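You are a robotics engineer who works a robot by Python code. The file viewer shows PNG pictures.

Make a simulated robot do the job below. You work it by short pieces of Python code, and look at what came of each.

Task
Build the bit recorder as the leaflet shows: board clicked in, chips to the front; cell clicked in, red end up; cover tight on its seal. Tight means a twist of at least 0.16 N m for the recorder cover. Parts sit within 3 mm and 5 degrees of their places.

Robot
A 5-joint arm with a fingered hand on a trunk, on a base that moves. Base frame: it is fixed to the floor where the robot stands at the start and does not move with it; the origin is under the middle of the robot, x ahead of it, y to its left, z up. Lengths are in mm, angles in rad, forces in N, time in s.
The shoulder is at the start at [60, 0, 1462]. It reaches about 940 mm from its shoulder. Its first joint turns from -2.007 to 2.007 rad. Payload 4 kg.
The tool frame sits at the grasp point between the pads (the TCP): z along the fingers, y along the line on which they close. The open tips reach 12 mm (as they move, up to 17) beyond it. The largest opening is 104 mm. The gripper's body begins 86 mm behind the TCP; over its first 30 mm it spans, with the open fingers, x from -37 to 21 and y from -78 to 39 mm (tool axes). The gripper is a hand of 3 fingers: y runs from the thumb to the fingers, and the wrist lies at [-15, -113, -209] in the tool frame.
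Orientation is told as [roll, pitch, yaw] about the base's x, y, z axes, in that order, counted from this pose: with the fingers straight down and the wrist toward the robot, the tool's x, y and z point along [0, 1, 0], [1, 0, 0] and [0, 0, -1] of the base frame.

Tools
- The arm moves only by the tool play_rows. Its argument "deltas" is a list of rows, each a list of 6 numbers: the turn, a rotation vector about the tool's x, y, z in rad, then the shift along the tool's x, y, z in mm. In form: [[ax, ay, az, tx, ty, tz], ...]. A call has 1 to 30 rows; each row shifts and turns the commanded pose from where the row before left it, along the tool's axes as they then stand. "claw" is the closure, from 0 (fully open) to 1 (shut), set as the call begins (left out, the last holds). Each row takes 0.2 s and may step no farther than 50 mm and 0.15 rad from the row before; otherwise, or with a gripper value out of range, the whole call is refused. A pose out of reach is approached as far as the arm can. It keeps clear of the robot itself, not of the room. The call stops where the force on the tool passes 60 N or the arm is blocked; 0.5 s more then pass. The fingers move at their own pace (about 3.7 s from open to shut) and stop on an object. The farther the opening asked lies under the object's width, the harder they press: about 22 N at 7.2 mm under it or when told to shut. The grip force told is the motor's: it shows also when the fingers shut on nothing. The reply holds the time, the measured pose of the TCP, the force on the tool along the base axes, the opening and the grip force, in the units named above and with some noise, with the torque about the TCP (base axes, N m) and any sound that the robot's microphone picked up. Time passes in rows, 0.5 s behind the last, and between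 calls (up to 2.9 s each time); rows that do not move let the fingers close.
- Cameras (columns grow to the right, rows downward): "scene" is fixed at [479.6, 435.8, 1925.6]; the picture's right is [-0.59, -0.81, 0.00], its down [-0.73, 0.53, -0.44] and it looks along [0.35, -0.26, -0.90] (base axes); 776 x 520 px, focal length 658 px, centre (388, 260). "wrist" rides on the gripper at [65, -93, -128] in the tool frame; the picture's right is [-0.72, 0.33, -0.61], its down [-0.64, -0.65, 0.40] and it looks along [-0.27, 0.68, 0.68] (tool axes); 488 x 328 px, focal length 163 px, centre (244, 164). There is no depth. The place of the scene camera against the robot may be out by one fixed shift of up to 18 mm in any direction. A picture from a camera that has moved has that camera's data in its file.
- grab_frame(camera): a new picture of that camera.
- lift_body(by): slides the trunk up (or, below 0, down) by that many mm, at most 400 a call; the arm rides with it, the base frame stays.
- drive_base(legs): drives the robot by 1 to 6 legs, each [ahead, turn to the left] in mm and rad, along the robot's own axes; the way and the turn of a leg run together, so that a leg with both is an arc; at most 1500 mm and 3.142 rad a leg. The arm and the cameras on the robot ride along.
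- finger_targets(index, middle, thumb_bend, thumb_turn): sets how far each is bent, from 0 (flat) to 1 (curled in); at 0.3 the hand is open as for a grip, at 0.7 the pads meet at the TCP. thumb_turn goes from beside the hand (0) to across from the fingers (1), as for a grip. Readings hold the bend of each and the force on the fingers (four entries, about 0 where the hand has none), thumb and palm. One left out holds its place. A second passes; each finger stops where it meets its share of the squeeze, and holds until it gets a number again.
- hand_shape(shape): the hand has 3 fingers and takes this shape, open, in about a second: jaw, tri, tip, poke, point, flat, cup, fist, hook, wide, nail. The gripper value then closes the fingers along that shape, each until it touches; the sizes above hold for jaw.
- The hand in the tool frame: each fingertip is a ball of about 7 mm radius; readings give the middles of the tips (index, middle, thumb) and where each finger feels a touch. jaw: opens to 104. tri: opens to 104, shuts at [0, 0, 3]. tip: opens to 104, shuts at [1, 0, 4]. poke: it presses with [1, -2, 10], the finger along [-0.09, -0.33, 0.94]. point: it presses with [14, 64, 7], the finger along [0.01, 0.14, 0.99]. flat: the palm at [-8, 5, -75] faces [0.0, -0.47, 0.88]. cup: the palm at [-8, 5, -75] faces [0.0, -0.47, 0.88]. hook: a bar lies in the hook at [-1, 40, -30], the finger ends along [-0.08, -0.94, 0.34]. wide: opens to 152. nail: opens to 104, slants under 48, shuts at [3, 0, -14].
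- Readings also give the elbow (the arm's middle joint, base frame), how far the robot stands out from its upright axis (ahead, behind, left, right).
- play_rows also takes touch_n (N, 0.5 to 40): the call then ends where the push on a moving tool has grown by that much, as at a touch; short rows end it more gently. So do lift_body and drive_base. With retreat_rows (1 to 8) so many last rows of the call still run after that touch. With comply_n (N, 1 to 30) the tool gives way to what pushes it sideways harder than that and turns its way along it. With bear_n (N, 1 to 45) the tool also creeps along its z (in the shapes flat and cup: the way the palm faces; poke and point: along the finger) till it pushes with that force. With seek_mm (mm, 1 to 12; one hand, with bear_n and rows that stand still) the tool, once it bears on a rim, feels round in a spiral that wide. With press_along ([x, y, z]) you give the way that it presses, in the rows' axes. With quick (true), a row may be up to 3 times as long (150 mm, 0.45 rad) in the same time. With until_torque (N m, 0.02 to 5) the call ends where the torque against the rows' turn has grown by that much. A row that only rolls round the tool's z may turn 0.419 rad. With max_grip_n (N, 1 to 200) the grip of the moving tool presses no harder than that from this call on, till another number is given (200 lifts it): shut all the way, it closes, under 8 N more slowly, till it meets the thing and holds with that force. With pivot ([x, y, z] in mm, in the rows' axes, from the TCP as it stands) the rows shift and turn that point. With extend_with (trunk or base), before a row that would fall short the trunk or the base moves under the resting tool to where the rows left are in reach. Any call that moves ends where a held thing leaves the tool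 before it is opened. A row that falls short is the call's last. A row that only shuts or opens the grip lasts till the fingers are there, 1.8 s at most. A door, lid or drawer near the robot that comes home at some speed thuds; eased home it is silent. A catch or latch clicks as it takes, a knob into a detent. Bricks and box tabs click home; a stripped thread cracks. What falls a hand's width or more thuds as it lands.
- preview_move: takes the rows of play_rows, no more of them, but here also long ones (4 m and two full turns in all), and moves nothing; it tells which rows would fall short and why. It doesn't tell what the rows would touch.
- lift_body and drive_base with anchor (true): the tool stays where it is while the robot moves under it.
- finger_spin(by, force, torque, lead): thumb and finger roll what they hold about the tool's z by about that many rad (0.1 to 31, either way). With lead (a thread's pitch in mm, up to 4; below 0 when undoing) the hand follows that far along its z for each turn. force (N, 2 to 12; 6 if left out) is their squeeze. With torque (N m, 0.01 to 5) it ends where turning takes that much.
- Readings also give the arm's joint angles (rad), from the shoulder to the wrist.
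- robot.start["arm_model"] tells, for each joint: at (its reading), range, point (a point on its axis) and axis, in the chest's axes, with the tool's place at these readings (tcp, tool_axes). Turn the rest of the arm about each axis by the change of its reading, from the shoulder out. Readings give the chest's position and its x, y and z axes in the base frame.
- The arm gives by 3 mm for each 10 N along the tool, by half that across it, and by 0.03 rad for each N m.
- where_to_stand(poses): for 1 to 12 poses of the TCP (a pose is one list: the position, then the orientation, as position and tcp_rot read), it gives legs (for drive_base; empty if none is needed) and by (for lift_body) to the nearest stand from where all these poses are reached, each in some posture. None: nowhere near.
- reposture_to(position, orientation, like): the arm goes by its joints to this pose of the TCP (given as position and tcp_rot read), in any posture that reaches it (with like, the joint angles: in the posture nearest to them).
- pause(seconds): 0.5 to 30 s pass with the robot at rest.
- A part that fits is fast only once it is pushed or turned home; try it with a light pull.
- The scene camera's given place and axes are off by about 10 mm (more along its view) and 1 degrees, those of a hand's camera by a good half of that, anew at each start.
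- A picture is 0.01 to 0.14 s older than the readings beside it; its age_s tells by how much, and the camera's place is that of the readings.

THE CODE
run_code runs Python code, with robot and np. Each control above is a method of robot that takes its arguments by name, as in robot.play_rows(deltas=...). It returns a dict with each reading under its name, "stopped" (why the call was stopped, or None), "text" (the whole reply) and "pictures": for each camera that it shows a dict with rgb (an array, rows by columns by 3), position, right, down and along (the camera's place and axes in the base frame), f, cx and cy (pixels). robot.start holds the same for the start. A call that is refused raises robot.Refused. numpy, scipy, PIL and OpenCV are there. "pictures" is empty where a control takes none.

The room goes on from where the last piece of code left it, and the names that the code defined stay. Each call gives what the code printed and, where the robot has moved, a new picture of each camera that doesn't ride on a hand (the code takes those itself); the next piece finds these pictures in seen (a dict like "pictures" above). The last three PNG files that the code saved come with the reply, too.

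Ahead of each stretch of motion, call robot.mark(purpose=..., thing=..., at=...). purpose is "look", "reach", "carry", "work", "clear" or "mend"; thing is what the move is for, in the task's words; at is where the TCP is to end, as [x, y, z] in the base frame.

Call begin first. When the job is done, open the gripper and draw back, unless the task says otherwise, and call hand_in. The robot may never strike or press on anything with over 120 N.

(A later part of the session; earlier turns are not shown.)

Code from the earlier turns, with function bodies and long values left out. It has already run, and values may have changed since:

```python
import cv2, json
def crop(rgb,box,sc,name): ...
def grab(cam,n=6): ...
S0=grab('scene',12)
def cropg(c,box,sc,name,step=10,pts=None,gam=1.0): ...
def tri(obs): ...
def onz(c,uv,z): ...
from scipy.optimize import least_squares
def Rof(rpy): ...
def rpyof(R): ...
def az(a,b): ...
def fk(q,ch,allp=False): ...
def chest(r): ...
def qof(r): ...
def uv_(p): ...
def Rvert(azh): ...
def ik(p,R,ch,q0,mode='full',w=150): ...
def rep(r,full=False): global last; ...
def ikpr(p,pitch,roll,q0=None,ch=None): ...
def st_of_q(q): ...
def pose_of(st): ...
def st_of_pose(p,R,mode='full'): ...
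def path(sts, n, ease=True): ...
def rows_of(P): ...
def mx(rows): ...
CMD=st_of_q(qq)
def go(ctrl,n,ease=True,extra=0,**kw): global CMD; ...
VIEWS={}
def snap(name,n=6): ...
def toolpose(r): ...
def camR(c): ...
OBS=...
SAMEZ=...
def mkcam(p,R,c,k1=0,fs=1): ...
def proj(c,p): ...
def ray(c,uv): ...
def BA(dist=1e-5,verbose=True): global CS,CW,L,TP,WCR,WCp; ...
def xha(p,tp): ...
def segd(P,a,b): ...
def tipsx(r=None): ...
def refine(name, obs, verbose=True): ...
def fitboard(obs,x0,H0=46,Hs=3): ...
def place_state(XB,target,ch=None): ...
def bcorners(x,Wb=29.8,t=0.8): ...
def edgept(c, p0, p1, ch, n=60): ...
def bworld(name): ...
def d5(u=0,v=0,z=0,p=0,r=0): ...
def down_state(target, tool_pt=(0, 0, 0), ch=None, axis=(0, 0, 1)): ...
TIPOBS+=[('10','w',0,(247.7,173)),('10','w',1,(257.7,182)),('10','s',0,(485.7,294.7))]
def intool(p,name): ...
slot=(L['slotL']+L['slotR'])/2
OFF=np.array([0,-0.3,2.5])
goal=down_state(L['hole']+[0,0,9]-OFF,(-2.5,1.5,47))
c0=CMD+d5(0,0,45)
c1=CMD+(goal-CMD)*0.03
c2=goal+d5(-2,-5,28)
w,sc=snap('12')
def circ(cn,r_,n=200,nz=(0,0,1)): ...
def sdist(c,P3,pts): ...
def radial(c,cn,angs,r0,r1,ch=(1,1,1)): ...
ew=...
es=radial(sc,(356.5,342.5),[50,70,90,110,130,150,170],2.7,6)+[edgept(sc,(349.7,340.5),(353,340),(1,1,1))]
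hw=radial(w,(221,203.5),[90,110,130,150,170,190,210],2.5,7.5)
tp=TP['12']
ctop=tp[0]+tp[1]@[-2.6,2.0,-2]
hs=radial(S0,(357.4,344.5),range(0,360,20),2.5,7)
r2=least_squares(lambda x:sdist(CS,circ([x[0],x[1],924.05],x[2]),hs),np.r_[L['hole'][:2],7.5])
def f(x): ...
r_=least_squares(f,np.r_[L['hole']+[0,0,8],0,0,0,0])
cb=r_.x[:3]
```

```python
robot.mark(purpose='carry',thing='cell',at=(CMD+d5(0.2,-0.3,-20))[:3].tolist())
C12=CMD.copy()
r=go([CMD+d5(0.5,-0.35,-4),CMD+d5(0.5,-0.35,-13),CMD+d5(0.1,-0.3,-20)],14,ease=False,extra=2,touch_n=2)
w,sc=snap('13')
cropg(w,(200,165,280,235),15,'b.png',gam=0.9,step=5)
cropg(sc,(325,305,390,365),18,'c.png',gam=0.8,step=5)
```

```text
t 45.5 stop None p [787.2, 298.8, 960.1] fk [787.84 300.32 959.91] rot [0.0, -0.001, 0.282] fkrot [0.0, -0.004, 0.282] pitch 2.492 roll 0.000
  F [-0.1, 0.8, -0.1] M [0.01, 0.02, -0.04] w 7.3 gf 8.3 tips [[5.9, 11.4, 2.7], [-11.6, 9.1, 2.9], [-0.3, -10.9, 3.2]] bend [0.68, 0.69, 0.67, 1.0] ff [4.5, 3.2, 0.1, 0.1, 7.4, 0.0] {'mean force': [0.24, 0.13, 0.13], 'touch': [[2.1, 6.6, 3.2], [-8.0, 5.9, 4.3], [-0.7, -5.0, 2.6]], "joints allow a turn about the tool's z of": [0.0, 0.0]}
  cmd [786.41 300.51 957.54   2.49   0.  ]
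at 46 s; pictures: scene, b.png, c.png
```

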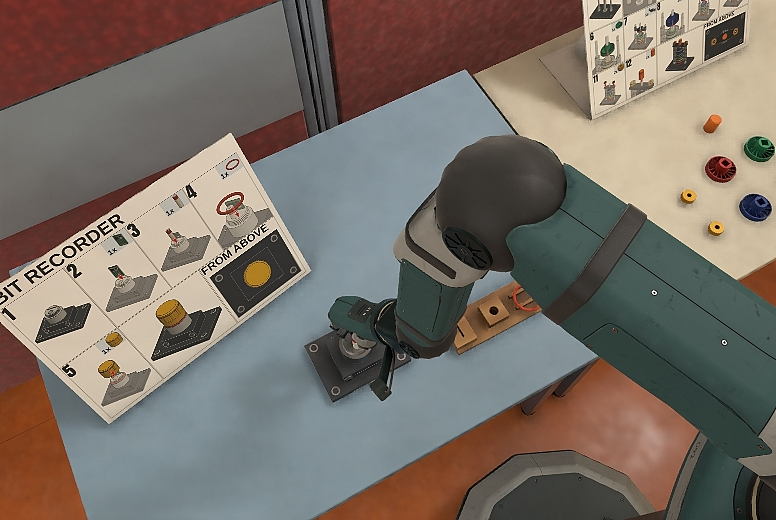

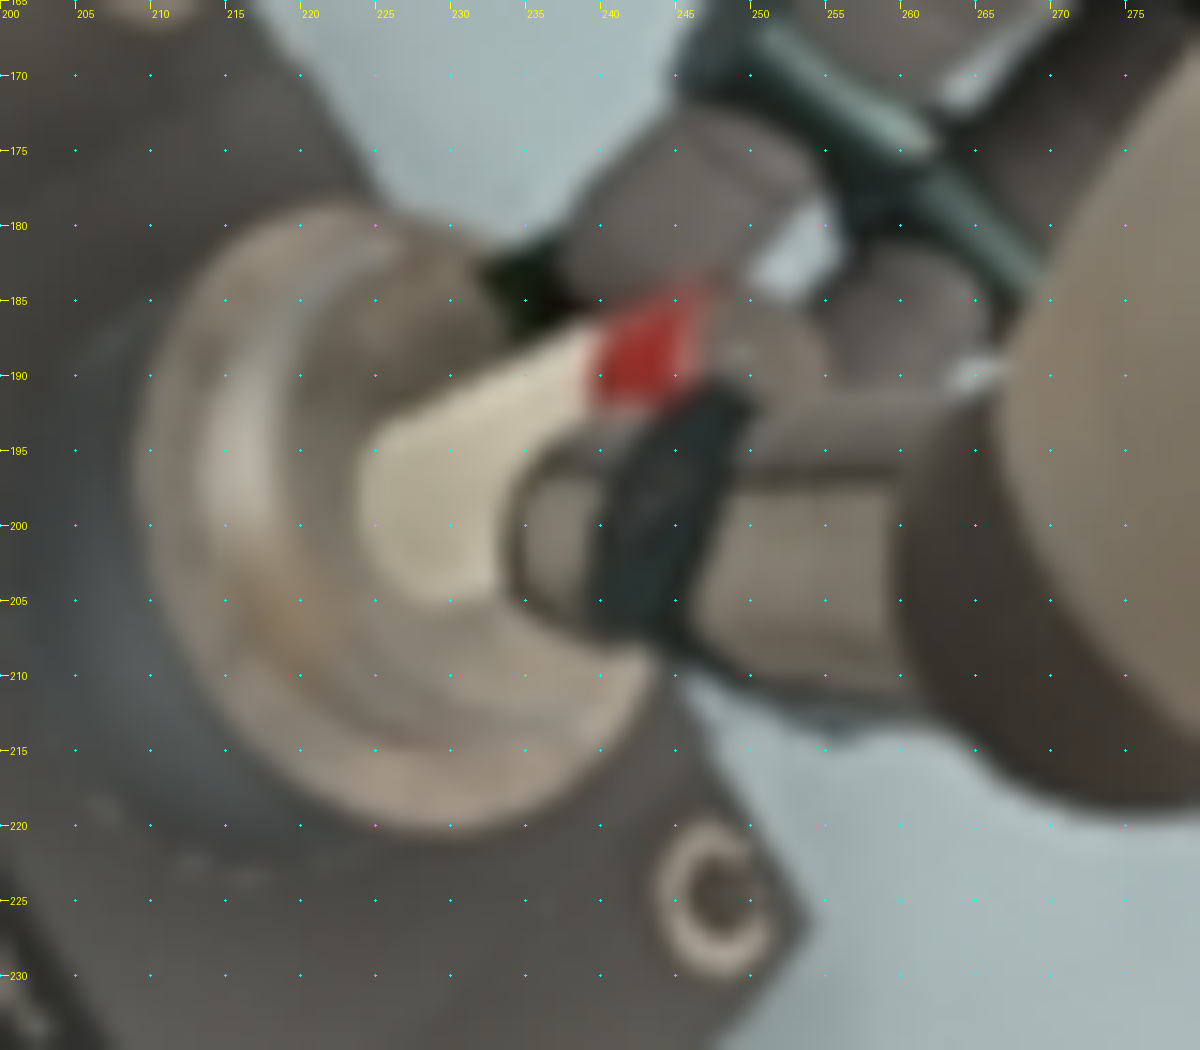

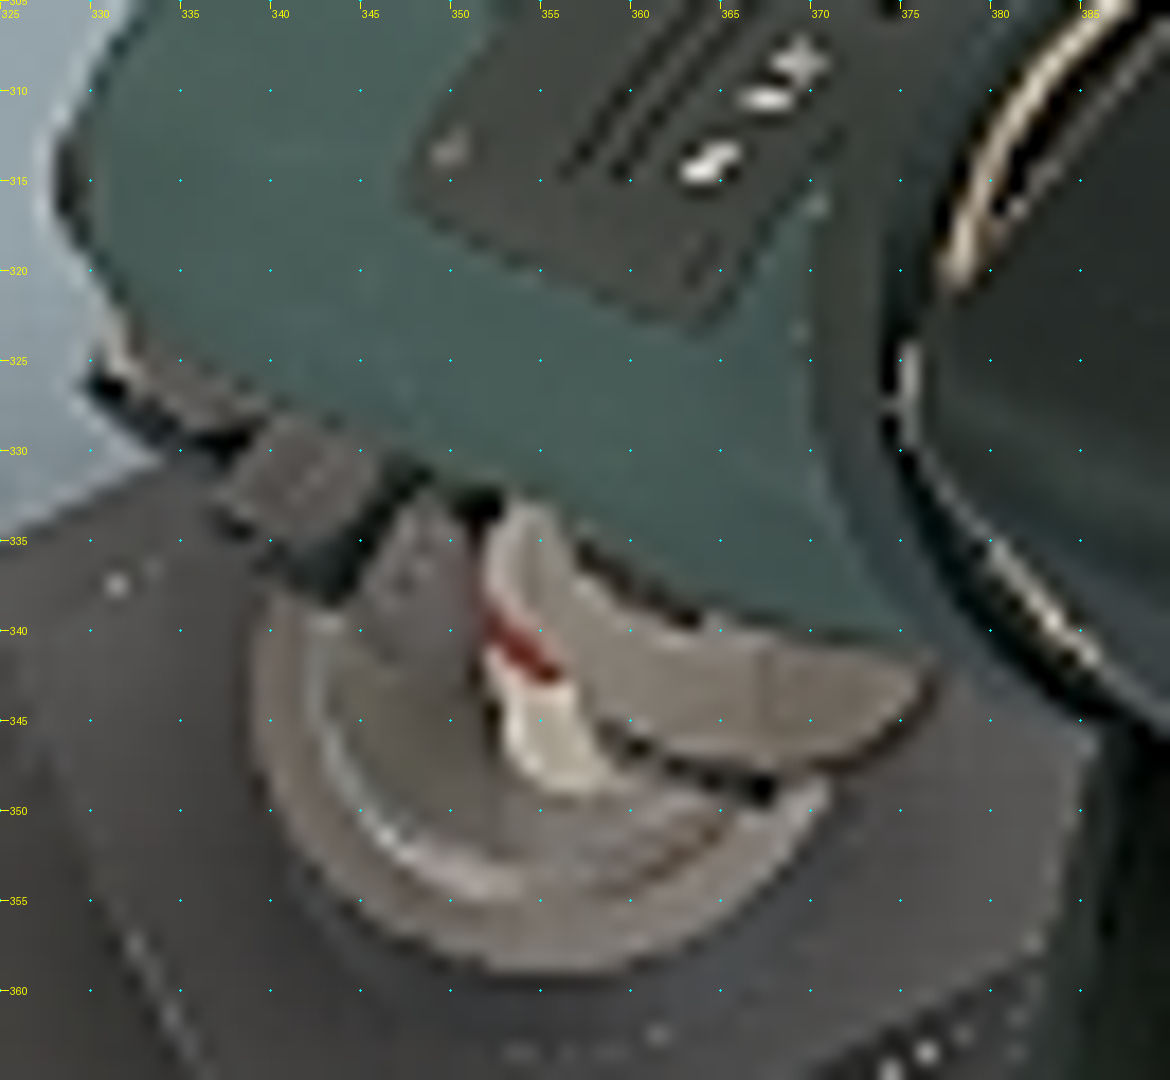

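```python
robot.mark(purpose='clear',thing='cell',at=(CMD+d5(0,0,5))[:3].tolist())
P=path([CMD,CMD+d5(0,0,5)],3,False)
r=rep(robot.play_rows(deltas=[[0]*6]+rows_of(P),claw=0.72));CMD=P[-1]
w,sc=snap('14')
cropg(w,(140,145,280,285),8,'b.png',gam=0.9,step=5)
cropg(sc,(325,305,390,365),18,'c.png',gam=0.8,step=5)
```

```text
t 47.6 stop None p [787.1, 299.0, 965.5] fk [787.08 300.13 965.19] rot [0.0, -0.001, 0.282] fkrot [0.0, -0.002, 0.282] pitch 2.494 roll 0.000
  F [0.3, 0.0, -0.5] M [0.02, 0.01, 0.02] w 30.5 gf 0.1 tips [[5.7, 21.8, 3.7], [-10.8, 20.8, 4.5], [0.2, -22.9, 3.0]] bend [0.59, 0.59, 0.58, 1.0] ff [0.0, 0.0, 0.1, 0.0, 0.1, 0.0] {"joints allow a turn about the tool's z of": [0.0, 0.0]}
at 48 s; pictures: scene, b.png, c.png
```

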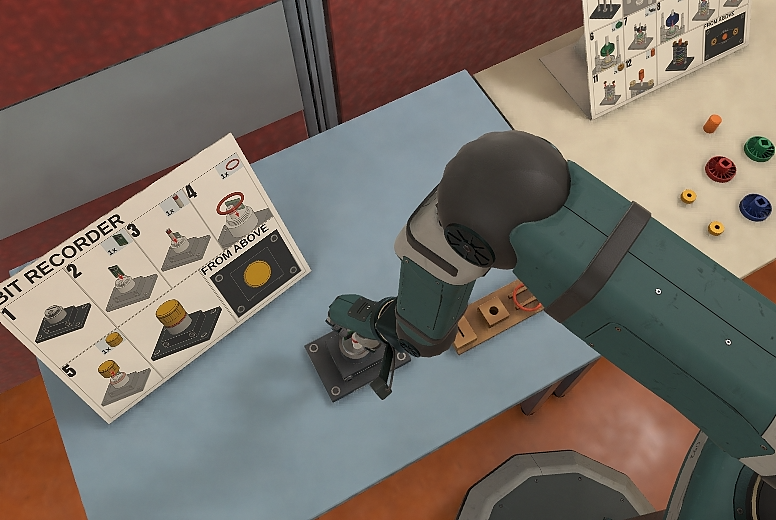

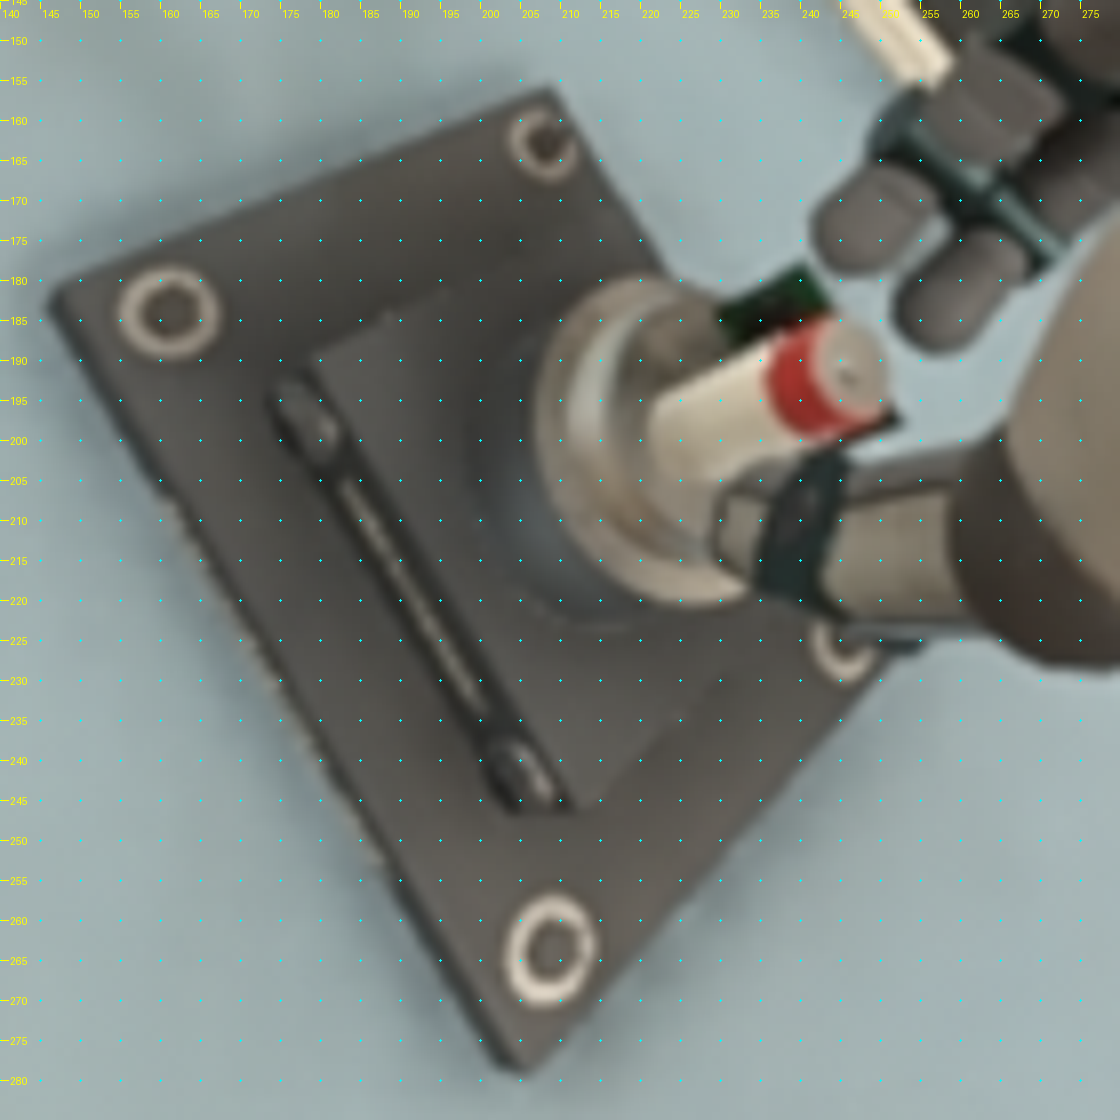

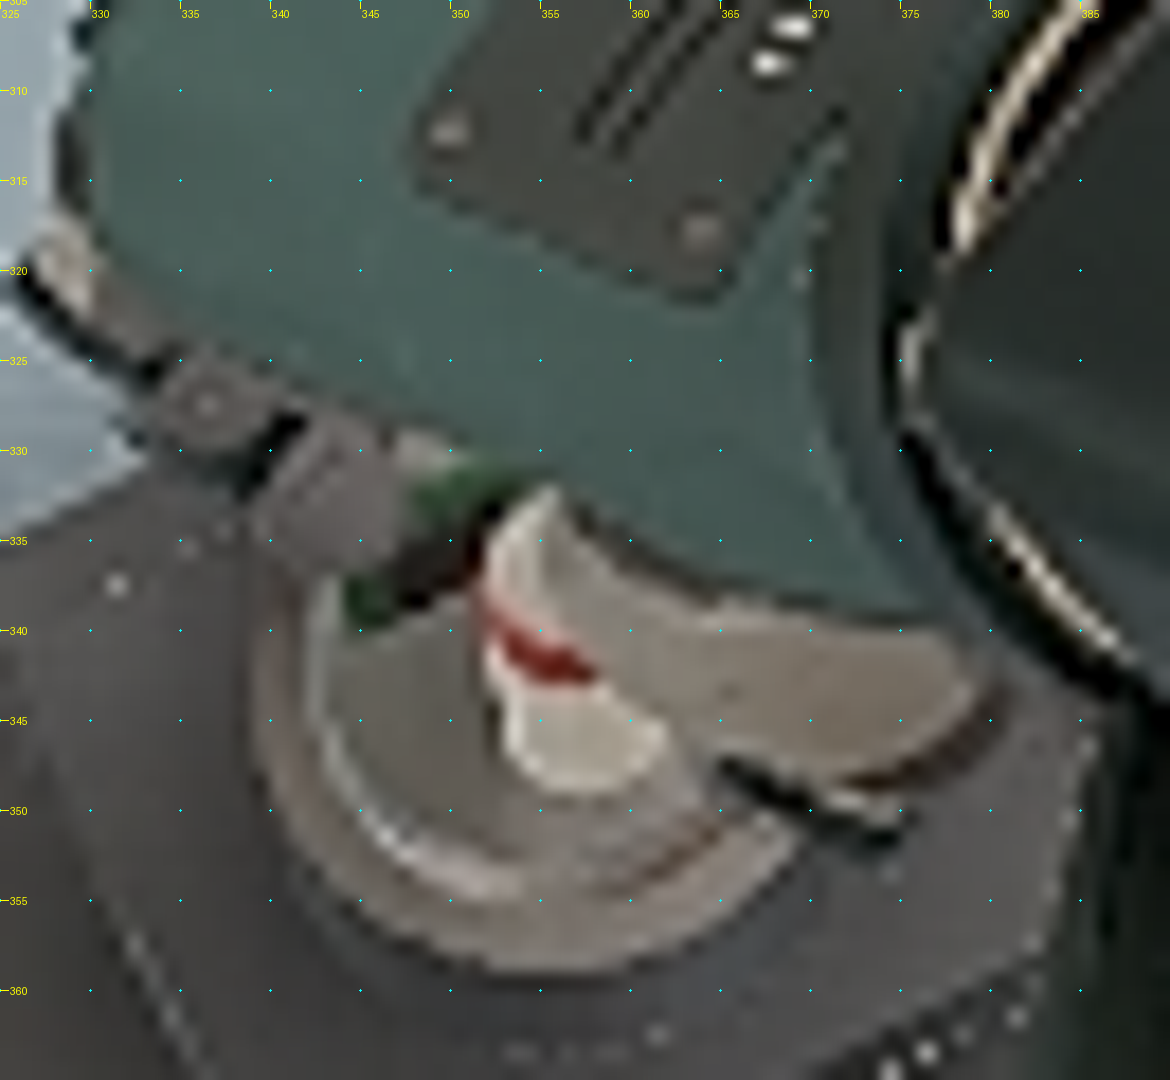

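```python
VIEWS.pop('13',None)
refine('14',{'bBL':(208,162.9),'bFL':(161.1,184),'bFR':(208.6,263.7)})
o,d=ray(CW['14'],(246.3,191.5));t_=((L['hole']-o)[:2]@d[:2])/(d[:2]@d[:2]);ct=o+d*t_;print('cell top',uv_(ct-L['hole']))
OFF=TP['14'][0]-CMD[:3]
thumb=np.array([0.2,-22.9,3.0])
g=down_state(np.r_[L['hole'][:2],ct[2]+12.5]-OFF,thumb);print(g,CMD)
robot.mark(purpose='reach',thing='cell',at=g[:3].tolist())
c1=CMD.copy();c1[2]=g[2]+3;c2=(CMD+g)/2;c2[2]=g[2]+4
r=go([c1,c2,g],7)
w,sc=snap('15')
cropg(w,(195,165,280,240),13,'b.png',gam=0.9,step=5)
robot.mark(purpose='work',thing='cell',at=(CMD+d5(0,0,-22))[:3].tolist())
r=go([CMD+d5(0,0,-24)],14,ease=False,extra=2,touch_n=7)
w,sc=snap('15')
cropg(w,(195,165,280,240),13,'c.png',gam=0.9,step=5)
```

```text
refine [-0.28 -0.6   0.16 -0.33  0.16  0.05] [ 0.05  0.03 -0.05 -0.    0.15  0.21] p [786.81 298.78 965.55] off [ 0.4  -1.73  3.02]
cell top [-0.16 -0.87 38.8 ]
[810.03 306.58 975.2    2.49   0.  ] [786.41 300.51 962.54   2.49   0.  ]
t 49.3 stop None p [810.2, 305.9, 977.8] fk [811.2  305.92 977.86] rot [-0.002, 0.001, 0.28] fkrot [-0.001, -0.002, 0.282] pitch 2.494 roll -0.002
  F [0.2, -1.1, -0.5] M [-0.05, -0.03, 0.0] w 30.5 gf 0.1 tips [[5.7, 21.8, 3.7], [-10.8, 20.8, 4.5], [0.2, -22.9, 3.0]] bend [0.59, 0.59, 0.58, 1.0] ff [0.0, 0.0, 0.1, 0.0, 0.0, 0.0] {"joints allow a turn about the tool's z of": [0.0, 0.0]}
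  cmd [810.03 306.58 975.2    2.49   0.  ]
t 51.8 stop stopped in row 10: the force on the tool changed by as much as was asked; the commanded pose now lies on the row's line, as far along as the tool got p [810.0, 305.2, 967.0] fk [810.19 305.68 966.52] rot [0.0, -0.001, 0.28] fkrot [0.0, -0.001, 0.28] pitch 2.495 roll 0.000
  F [0.5, 0.0, 0.2] M [-0.02, -0.03, 0.03] w 28.1 gf 0.0 tips [[5.7, 21.8, 3.7], [-10.8, 20.8, 4.5], [-0.1, -22.5, 4.7]] bend [0.59, 0.59, 0.6, 1.0] ff [0.0, 0.1, 0.0, 0.0, 0.0, 0.0] {"joints allow a turn about the tool's z of": [0.0, 0.0], 'stopped in row 10': "the force on the tool changed by as much as was asked; the commanded pose now lies on the row's line, as far along as the tool got"}
  cmd [810.52 306.04 966.31   2.5    0.  ]
at 52 s; pictures: scene, b.png, c.png
```

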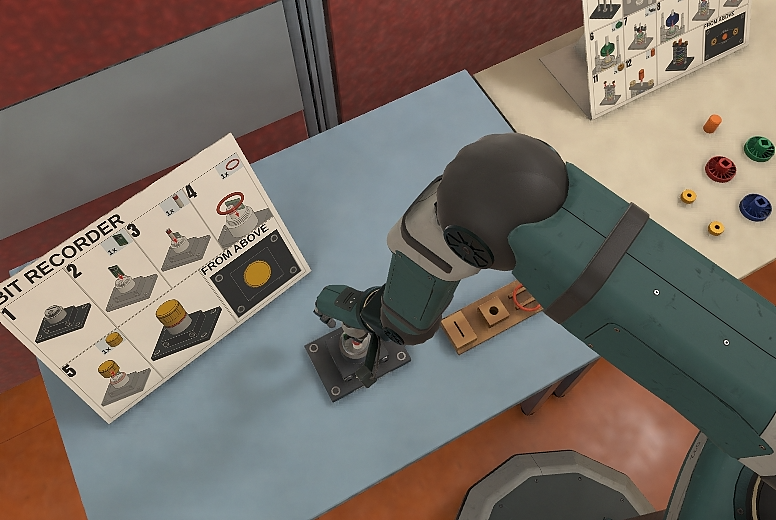

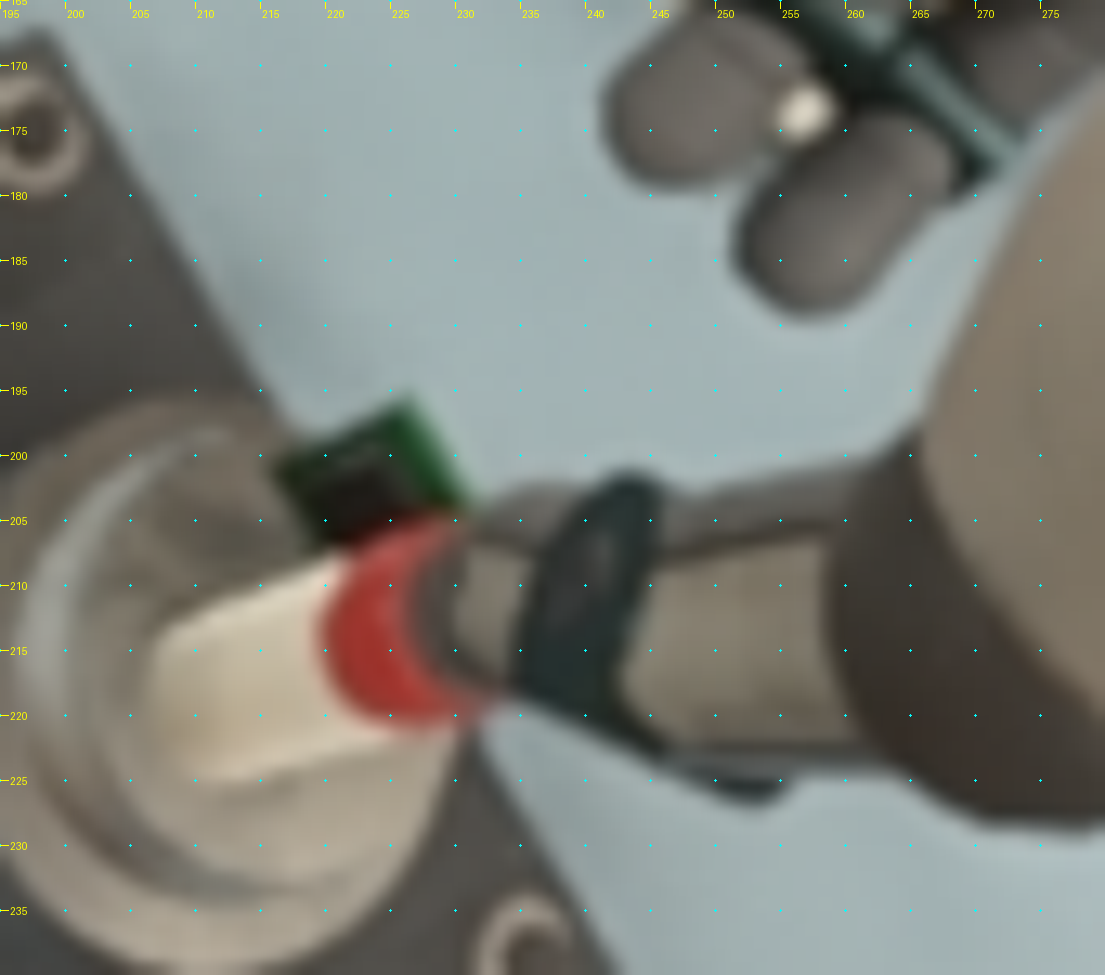

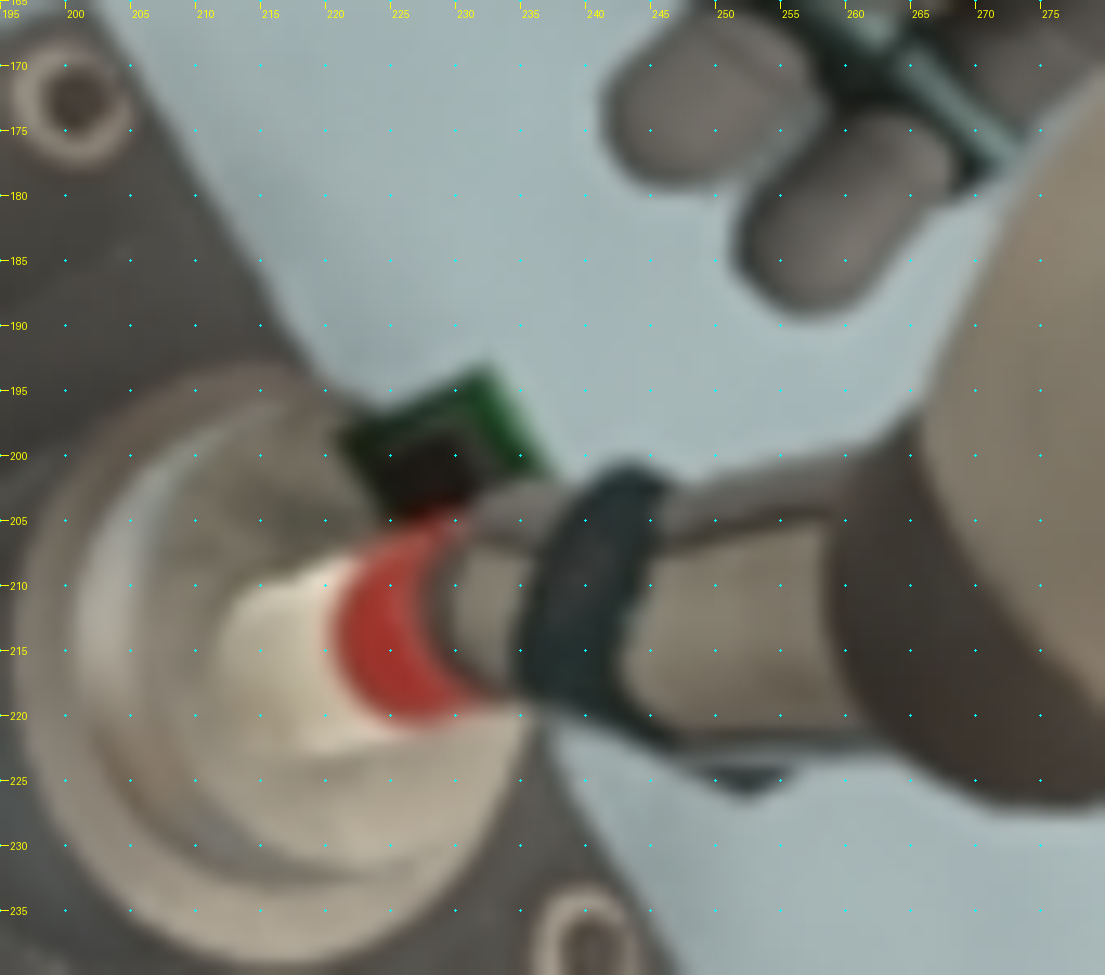

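```python
r=go([CMD+d5(0,0,-12)],12,ease=False,extra=2,touch_n=18)
w,sc=snap('15')
cropg(w,(140,150,280,300),7,'c.png',gam=0.9,step=5)
```

```text
t 54.8 stop None p [810.6, 306.5, 959.3] fk [810.96 305.15 957.22] rot [0.001, 0.004, 0.281] fkrot [0.0, 0.003, 0.28] pitch 2.500 roll 0.000
  F [-0.8, 0.0, 9.7] M [-0.04, 0.29, -0.02] w 29.5 gf 0.1 tips [[5.7, 21.8, 3.7], [-10.8, 20.8, 4.5], [-0.6, -22.9, 3.2]] bend [0.59, 0.59, 0.59, 1.0] ff [0.1, 0.0, 0.0, 0.0, 10.6, 0.0] {'mean force': [-1.42, -0.26, 10.23], 'touch': [None, None, [3.6, -25.6, 12.2]], "joints allow a turn about the tool's z of": [0.0, 0.0], 'heard': 'snap'}
  cmd [810.52 306.04 954.31   2.5    0.  ]
at 55 s; pictures: scene, c.png
```

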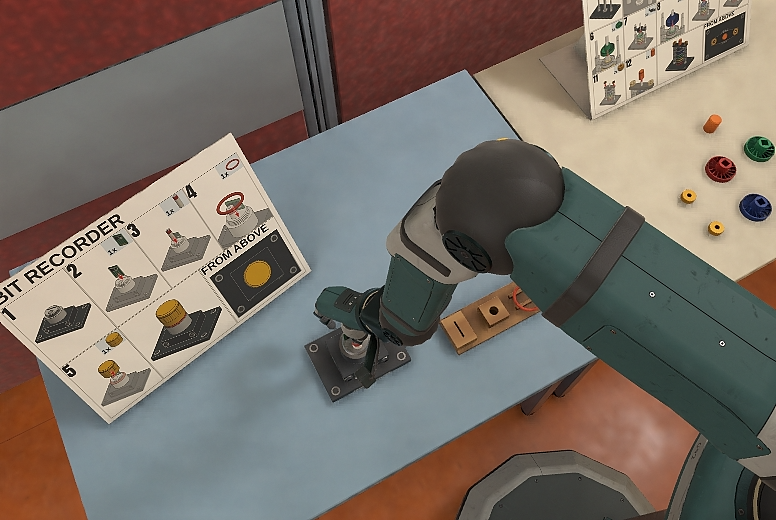

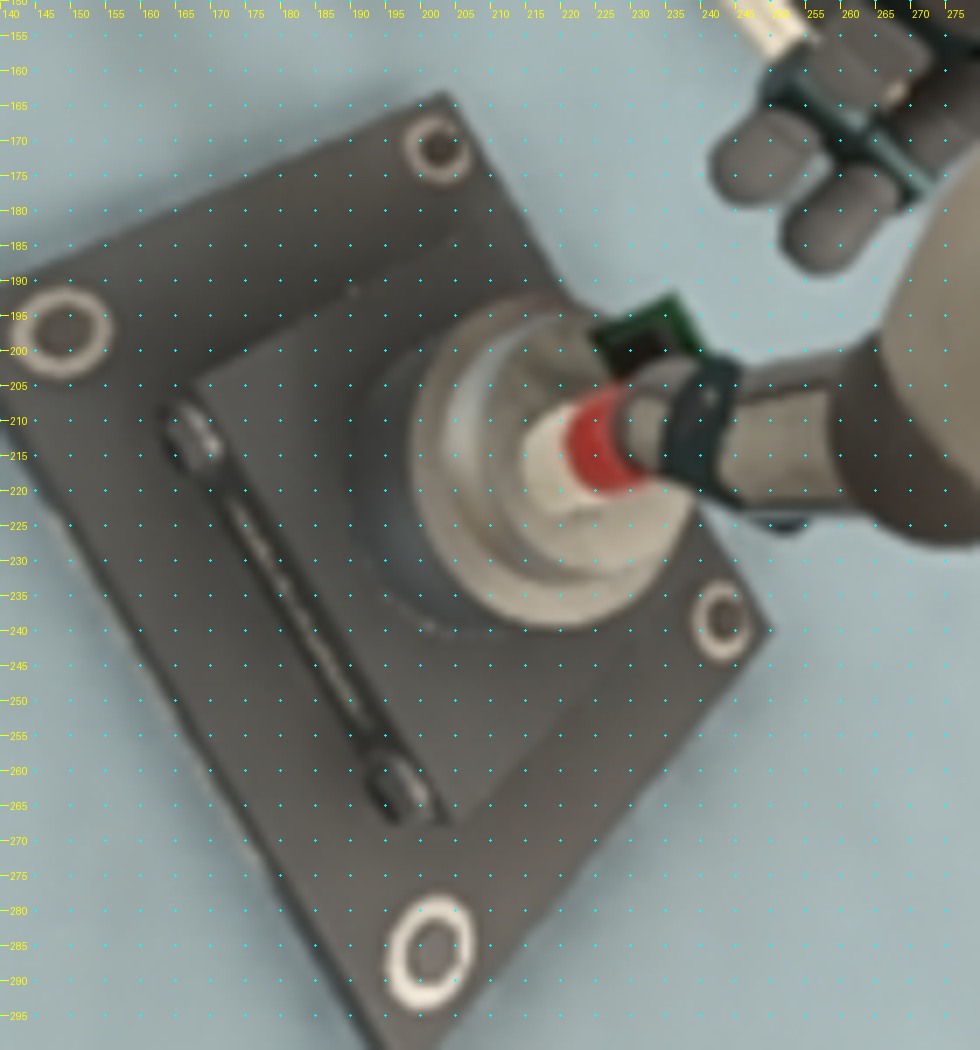

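```python
from scipy.ndimage import map_coordinates
refine('15',{'bBL':(202.5,171.2),'bFL':(148.8,197.3),'bFR':(201.4,285.9),'bBR':(243,238.6)})
def redness(c): 
    a=c['rgb'];return (a[...,0]-1.6*a[...,1]+0.6*a[...,2])
def ringpts(c,cn,Rr,nz=(0,0,1),thr=55,span=4.5):
    img=redness(c);out=[];wd=[]
    A=proj(c,circ(cn,Rr-span,48,nz));B=proj(c,circ(cn,Rr+span,48,nz));t=np.linspace(0,1,41)
    for a,b in zip(A,B):
        v=map_coordinates(img,[a[1]+t*(b[1]-a[1])-.5,a[0]+t*(b[0]-a[0])-.5],order=1)
        if v.max()>thr and max(v[0],v[-1])<0.7*v.max():
            g=np.clip(v-0.7*v.max(),0,None);out.append(a+(b-a)*(g@t)/g.sum());wd.append((v>(v.max()+(v[0]+v[-1])/2)/2).mean()*2*span)
    return np.array(out),wd
def cdist(c,P3,pts):
    Q=proj(c,P3);D=np.linalg.norm(pts[:,None]-Q[None],axis=2);i=D.argmin(1);tg=Q[(i+1)%len(Q)]-Q[i-1];tg/=np.linalg.norm(tg,axis=1)[:,None];e=pts-Q[i]
    return e[:,0]*tg[:,1]-e[:,1]*tg[:,0]
x=np.r_[L['ring'],24]
for it in range(2):
    data=[(c,)+ringpts(c,x[:3],x[3]) for c in(CS,CW['2'],CW['4'],CW['7'],CW['10'])]
    r_=least_squares(lambda x:np.concatenate([cdist(c,circ(x[:3],x[3],400),p_) for c,p_,_ in data if len(p_)]),x,loss='soft_l1',f_scale=0.3);x=r_.x
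    print(x,[(len(p_),np.median(wd)) for _,p_,wd in data],np.std(r_.fun))
RING=x.copy()
# neck and shoulder
def fitcirc(cams,x0,span=2.5,fixxy=False):
    x=np.array(x0,float)
    for it in range(2):
        data=[]
        for c,(a0,a1) in cams:
            idx=[i%72 for i in range(a0//5,a1//5)];A=proj(c,circ(x[:3],x[3]-span,72));B=proj(c,circ(x[:3],x[3]+span,72))
            data.append((c,np.array([edgept(c,A[i],B[i],(1,1,1)) for i in idx])))
        r_=least_squares(lambda x:np.concatenate([cdist(c,circ(x[:3],x[3],400),p_) for c,p_ in data]),x,loss='soft_l1',f_scale=0.3);x=r_.x
    print(x,np.std(r_.fun));return x
NC=np.mean([L[k] for k in('bFL','bFR','bBL','bBR')],0);print(NC,uv_(L['hole']-NC),uv_(slot-NC))
NK=fitcirc([(CS,(0,360)),(CW['2'],(0,360))],[NC[0],NC[1],924,21])
SH=fitcirc([(CS,(0,360)),(CW['2'],(190,350)),(CW['8'],(70,240)),(CW['12'],(110,250))],[NC[0],NC[1],912,27])
cropg(CW['10'],(235,215,295,272),16,'a.png',step=5,pts=proj(CW['10'],circ(RING[:3],RING[3],40)))
```

```text
refine [ 0.22 -0.46  0.34 -0.34 -0.1   0.24] [ 0.07  0.06 -0.05  0.05  0.07  0.09  0.2  -0.17] p [810.94 305.6  958.94] off [ 0.42 -0.44  4.63]
[699.43   0.32 868.13  24.19] [(48, np.float64(5.048780487804878)), (42, np.float64(5.268292682926829)), (48, np.float64(4.829268292682928)), (47, np.float64(4.829268292682928)), (18, np.float64(5.048780487804878))] 0.1374856307517696
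[699.43   0.33 868.18  24.2 ] [(48, np.float64(5.048780487804878)), (48, np.float64(5.268292682926829)), (48, np.float64(5.048780487804878)), (48, np.float64(5.048780487804878)), (24, np.float64(5.268292682926829))] 0.13872181339153347
[796.32 297.66 863.27] [-8.01 -0.06 60.65] [ 9.26 -0.31 60.82]
[796.34 297.21 924.46  20.77] 0.5241841268915648
[796.16 297.42 912.17  27.17] 0.16187037872611518
at 55 s; pictures: a.png
```

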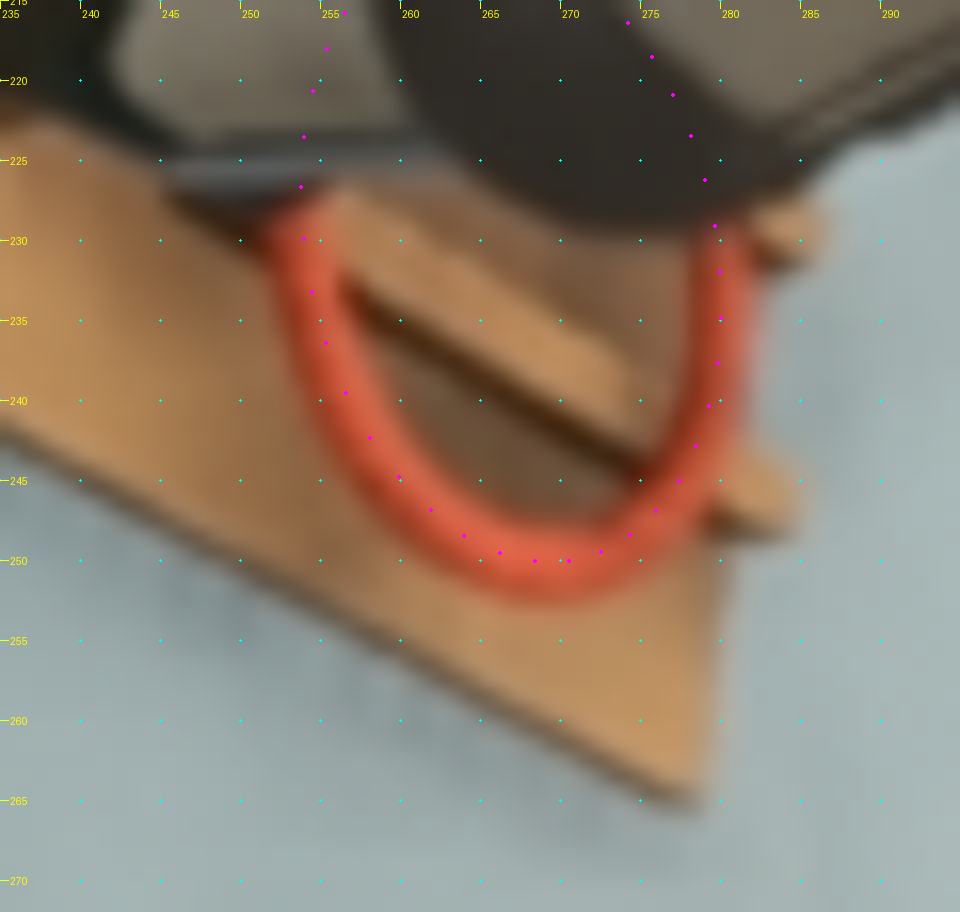

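```python
OFF=np.array([0,-0.4,0.7])
goal=down_state(RING[:3]-OFF+[0,0,1.5],(-2.2,0,3.3));print(goal)
c1=CMD+d5(0,0,35)
c2=goal+d5(0,0,80)
robot.mark(purpose='reach',thing='seal',at=goal[:3].tolist())
r=go([c1,c2,goal],20,claw=0.33)
w,sc=snap('16')
cropg(w,(90,60,310,260),5.5,'a.png',gam=0.8)
cropg(w,(205,150,295,240),12,'b.png',gam=0.9,step=5)
```

```text
[700.26   2.77 872.28   2.5    0.  ]
t 59.2 stop None p [700.2, 2.4, 872.2] fk [699.58   2.75 872.18] rot [0.0, 0.002, -0.388] fkrot [0.002, 0.002, -0.387] pitch 2.498 roll 0.003
  F [0.1, -0.4, 0.5] M [-0.01, 0.0, -0.02] w 68.0 gf 0.1 tips [[5.9, 42.0, 4.0], [-12.5, 42.0, 4.0], [-0.2, -42.1, 2.4]] bend [0.44, 0.43, 0.44, 0.99] ff [0.0, 0.0, 0.0, 0.0, 0.0, 0.0] {"joints allow a turn about the tool's z of": [0.0, 0.0]}
  cmd [700.26   2.77 872.28   2.5    0.  ]
at 59 s; pictures: scene, a.png, b.png
```

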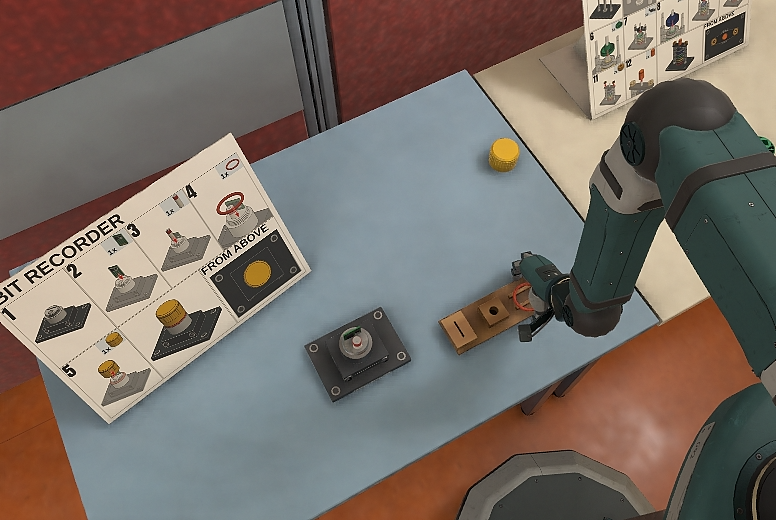

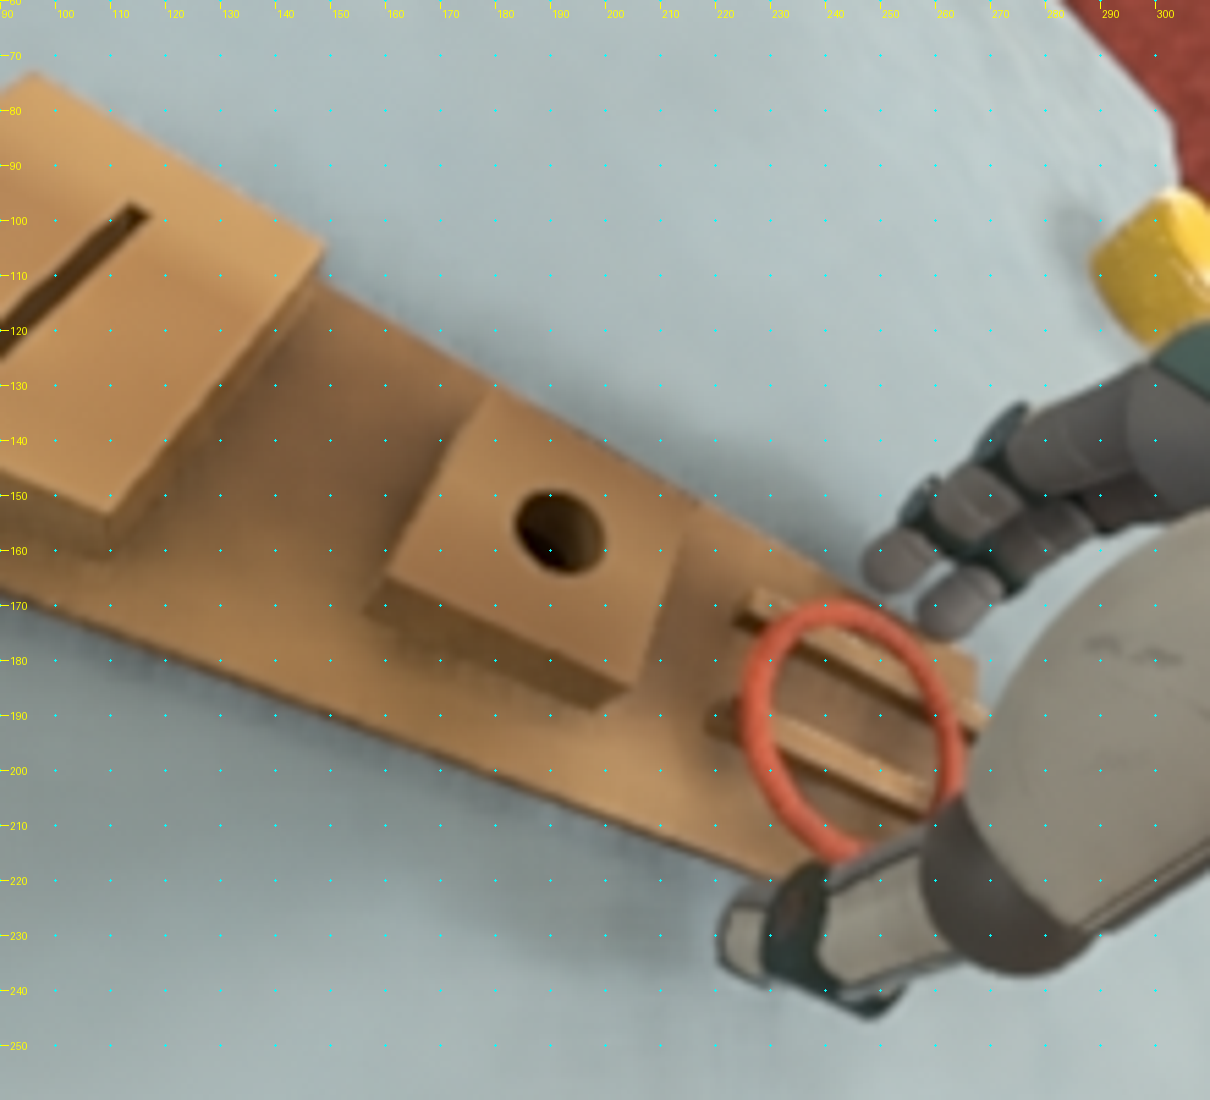

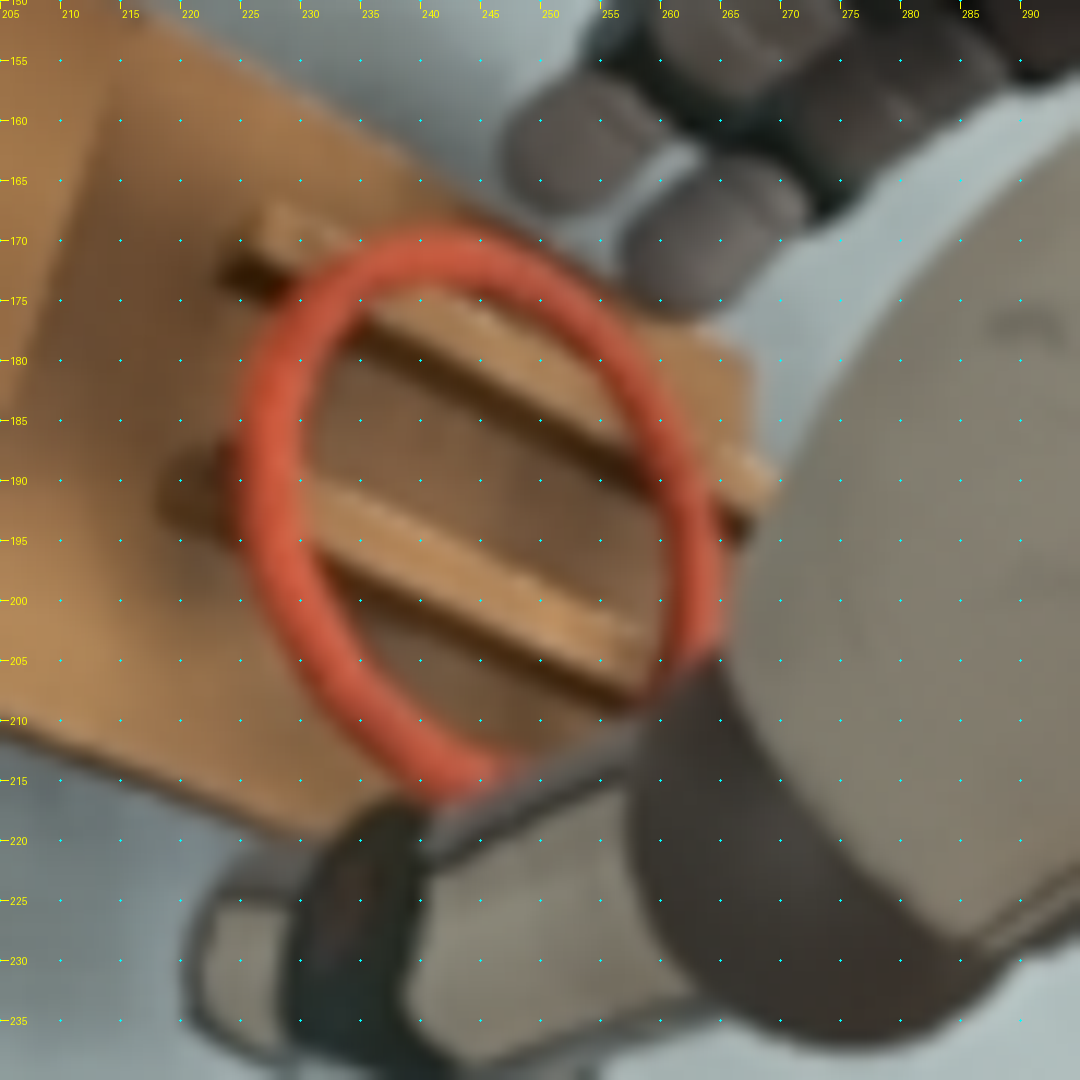

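```python
for k in('14','15'): VIEWS.pop(k,None)
for n,uv in {'hBL':(96,72.7),'hBR':(149.5,104),'hFR':(109.5,153.2),'cBL':(179.5,130.5),'cFL':(160,164.5)}.items(): OBS[n]['16']=uv
OBS['cFR']={'S':(509.7,314.5),'16':(205.3,185)};SAMEZ[-1].append('cFR')
TIPOBS+=[('16','w',0,(252.2,162.6)),('16','w',1,(262,171))]
BA(verbose=False)
x=RING.copy()
data=[(c,)+ringpts(c,x[:3],x[3]) for c in(CS,CW['2'],CW['4'],CW['7'],CW['10'],CW['16'])]
r_=least_squares(lambda x:np.concatenate([cdist(c,circ(x[:3],x[3],400),p_) for c,p_,_ in data if len(p_)]),x,loss='soft_l1',f_scale=0.3);x=r_.x;RING=x
print(x,np.std(r_.fun),intool(x[:3],'16'),TP['16'][0]-CMD[:3])
```

```text
cost 65.74739856324973 x [-3.83  5.78  9.92 16.95 -8.67 -1.78  2.74 -7.82  1.69  8.6  -5.64  0.61  0.   -0.  ]
[[ 1.8   0.1   0.05 -0.07  0.32  0.68]
 [ 0.05  0.44  0.05 -0.06 -0.05  0.3 ]
 [-0.08  0.3  -0.51  0.51  0.19 -1.13]
 [-0.31  0.52 -0.45 -0.18 -0.08  0.79]
 [-0.23 -0.82 -0.24 -0.13  0.06 -0.13]
 [-0.48  0.26  0.58 -0.22 -0.19 -0.61]
 [-0.07 -0.4   0.42 -0.2   0.17 -0.38]
 [ 0.37 -0.54  0.3  -0.22 -0.16  0.08]
 [-0.35  0.02 -0.22 -0.14  0.06  0.49]]
 res TFR 2 [1.43 0.7 ]
 res tip1 0s [0.95 0.54]
 res tip2 4w [-0.45 -1.35]
 res tip1 16w [0.34 0.96]
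[699.51   0.4  868.53  24.15] 0.1656521489141362 [-2.03  0.69  3.44] [-0.62 -0.23 -0.31]
at 59 s; pictures: none, as the robot has not moved
```

```python
r=rep(robot.play_rows(deltas=[[0]*6],claw=1.0,max_grip_n=8))
w,sc=snap('17')
cropg(w,(205,150,295,240),12,'b.png',gam=0.9,step=5)
```

```text
t 60.8 stop None p [700.4, 2.5, 872.4] fk [699.94   2.66 872.39] rot [0.003, -0.001, -0.388] fkrot [0.002, 0.0, -0.387] pitch 2.496 roll 0.003
  F [-0.1, 0.0, -0.2] M [0.0, 0.01, 0.0] w 47.0 gf 7.7 tips [[6.2, 28.9, 3.5], [-11.4, 29.2, 4.0], [0.1, -31.8, 3.5]] bend [0.53, 0.52, 0.51, 1.0] ff [4.4, 2.6, 0.1, 0.0, 6.8, 0.1] {'mean force': [0.14, 0.26, 0.06], 'touch': [[3.3, 24.9, 4.0], [-10.8, 24.9, 3.8], [-0.2, -26.8, 1.9]], "joints allow a turn about the tool's z of": [0.0, 0.0]}
at 61 s; pictures: scene, b.png
```

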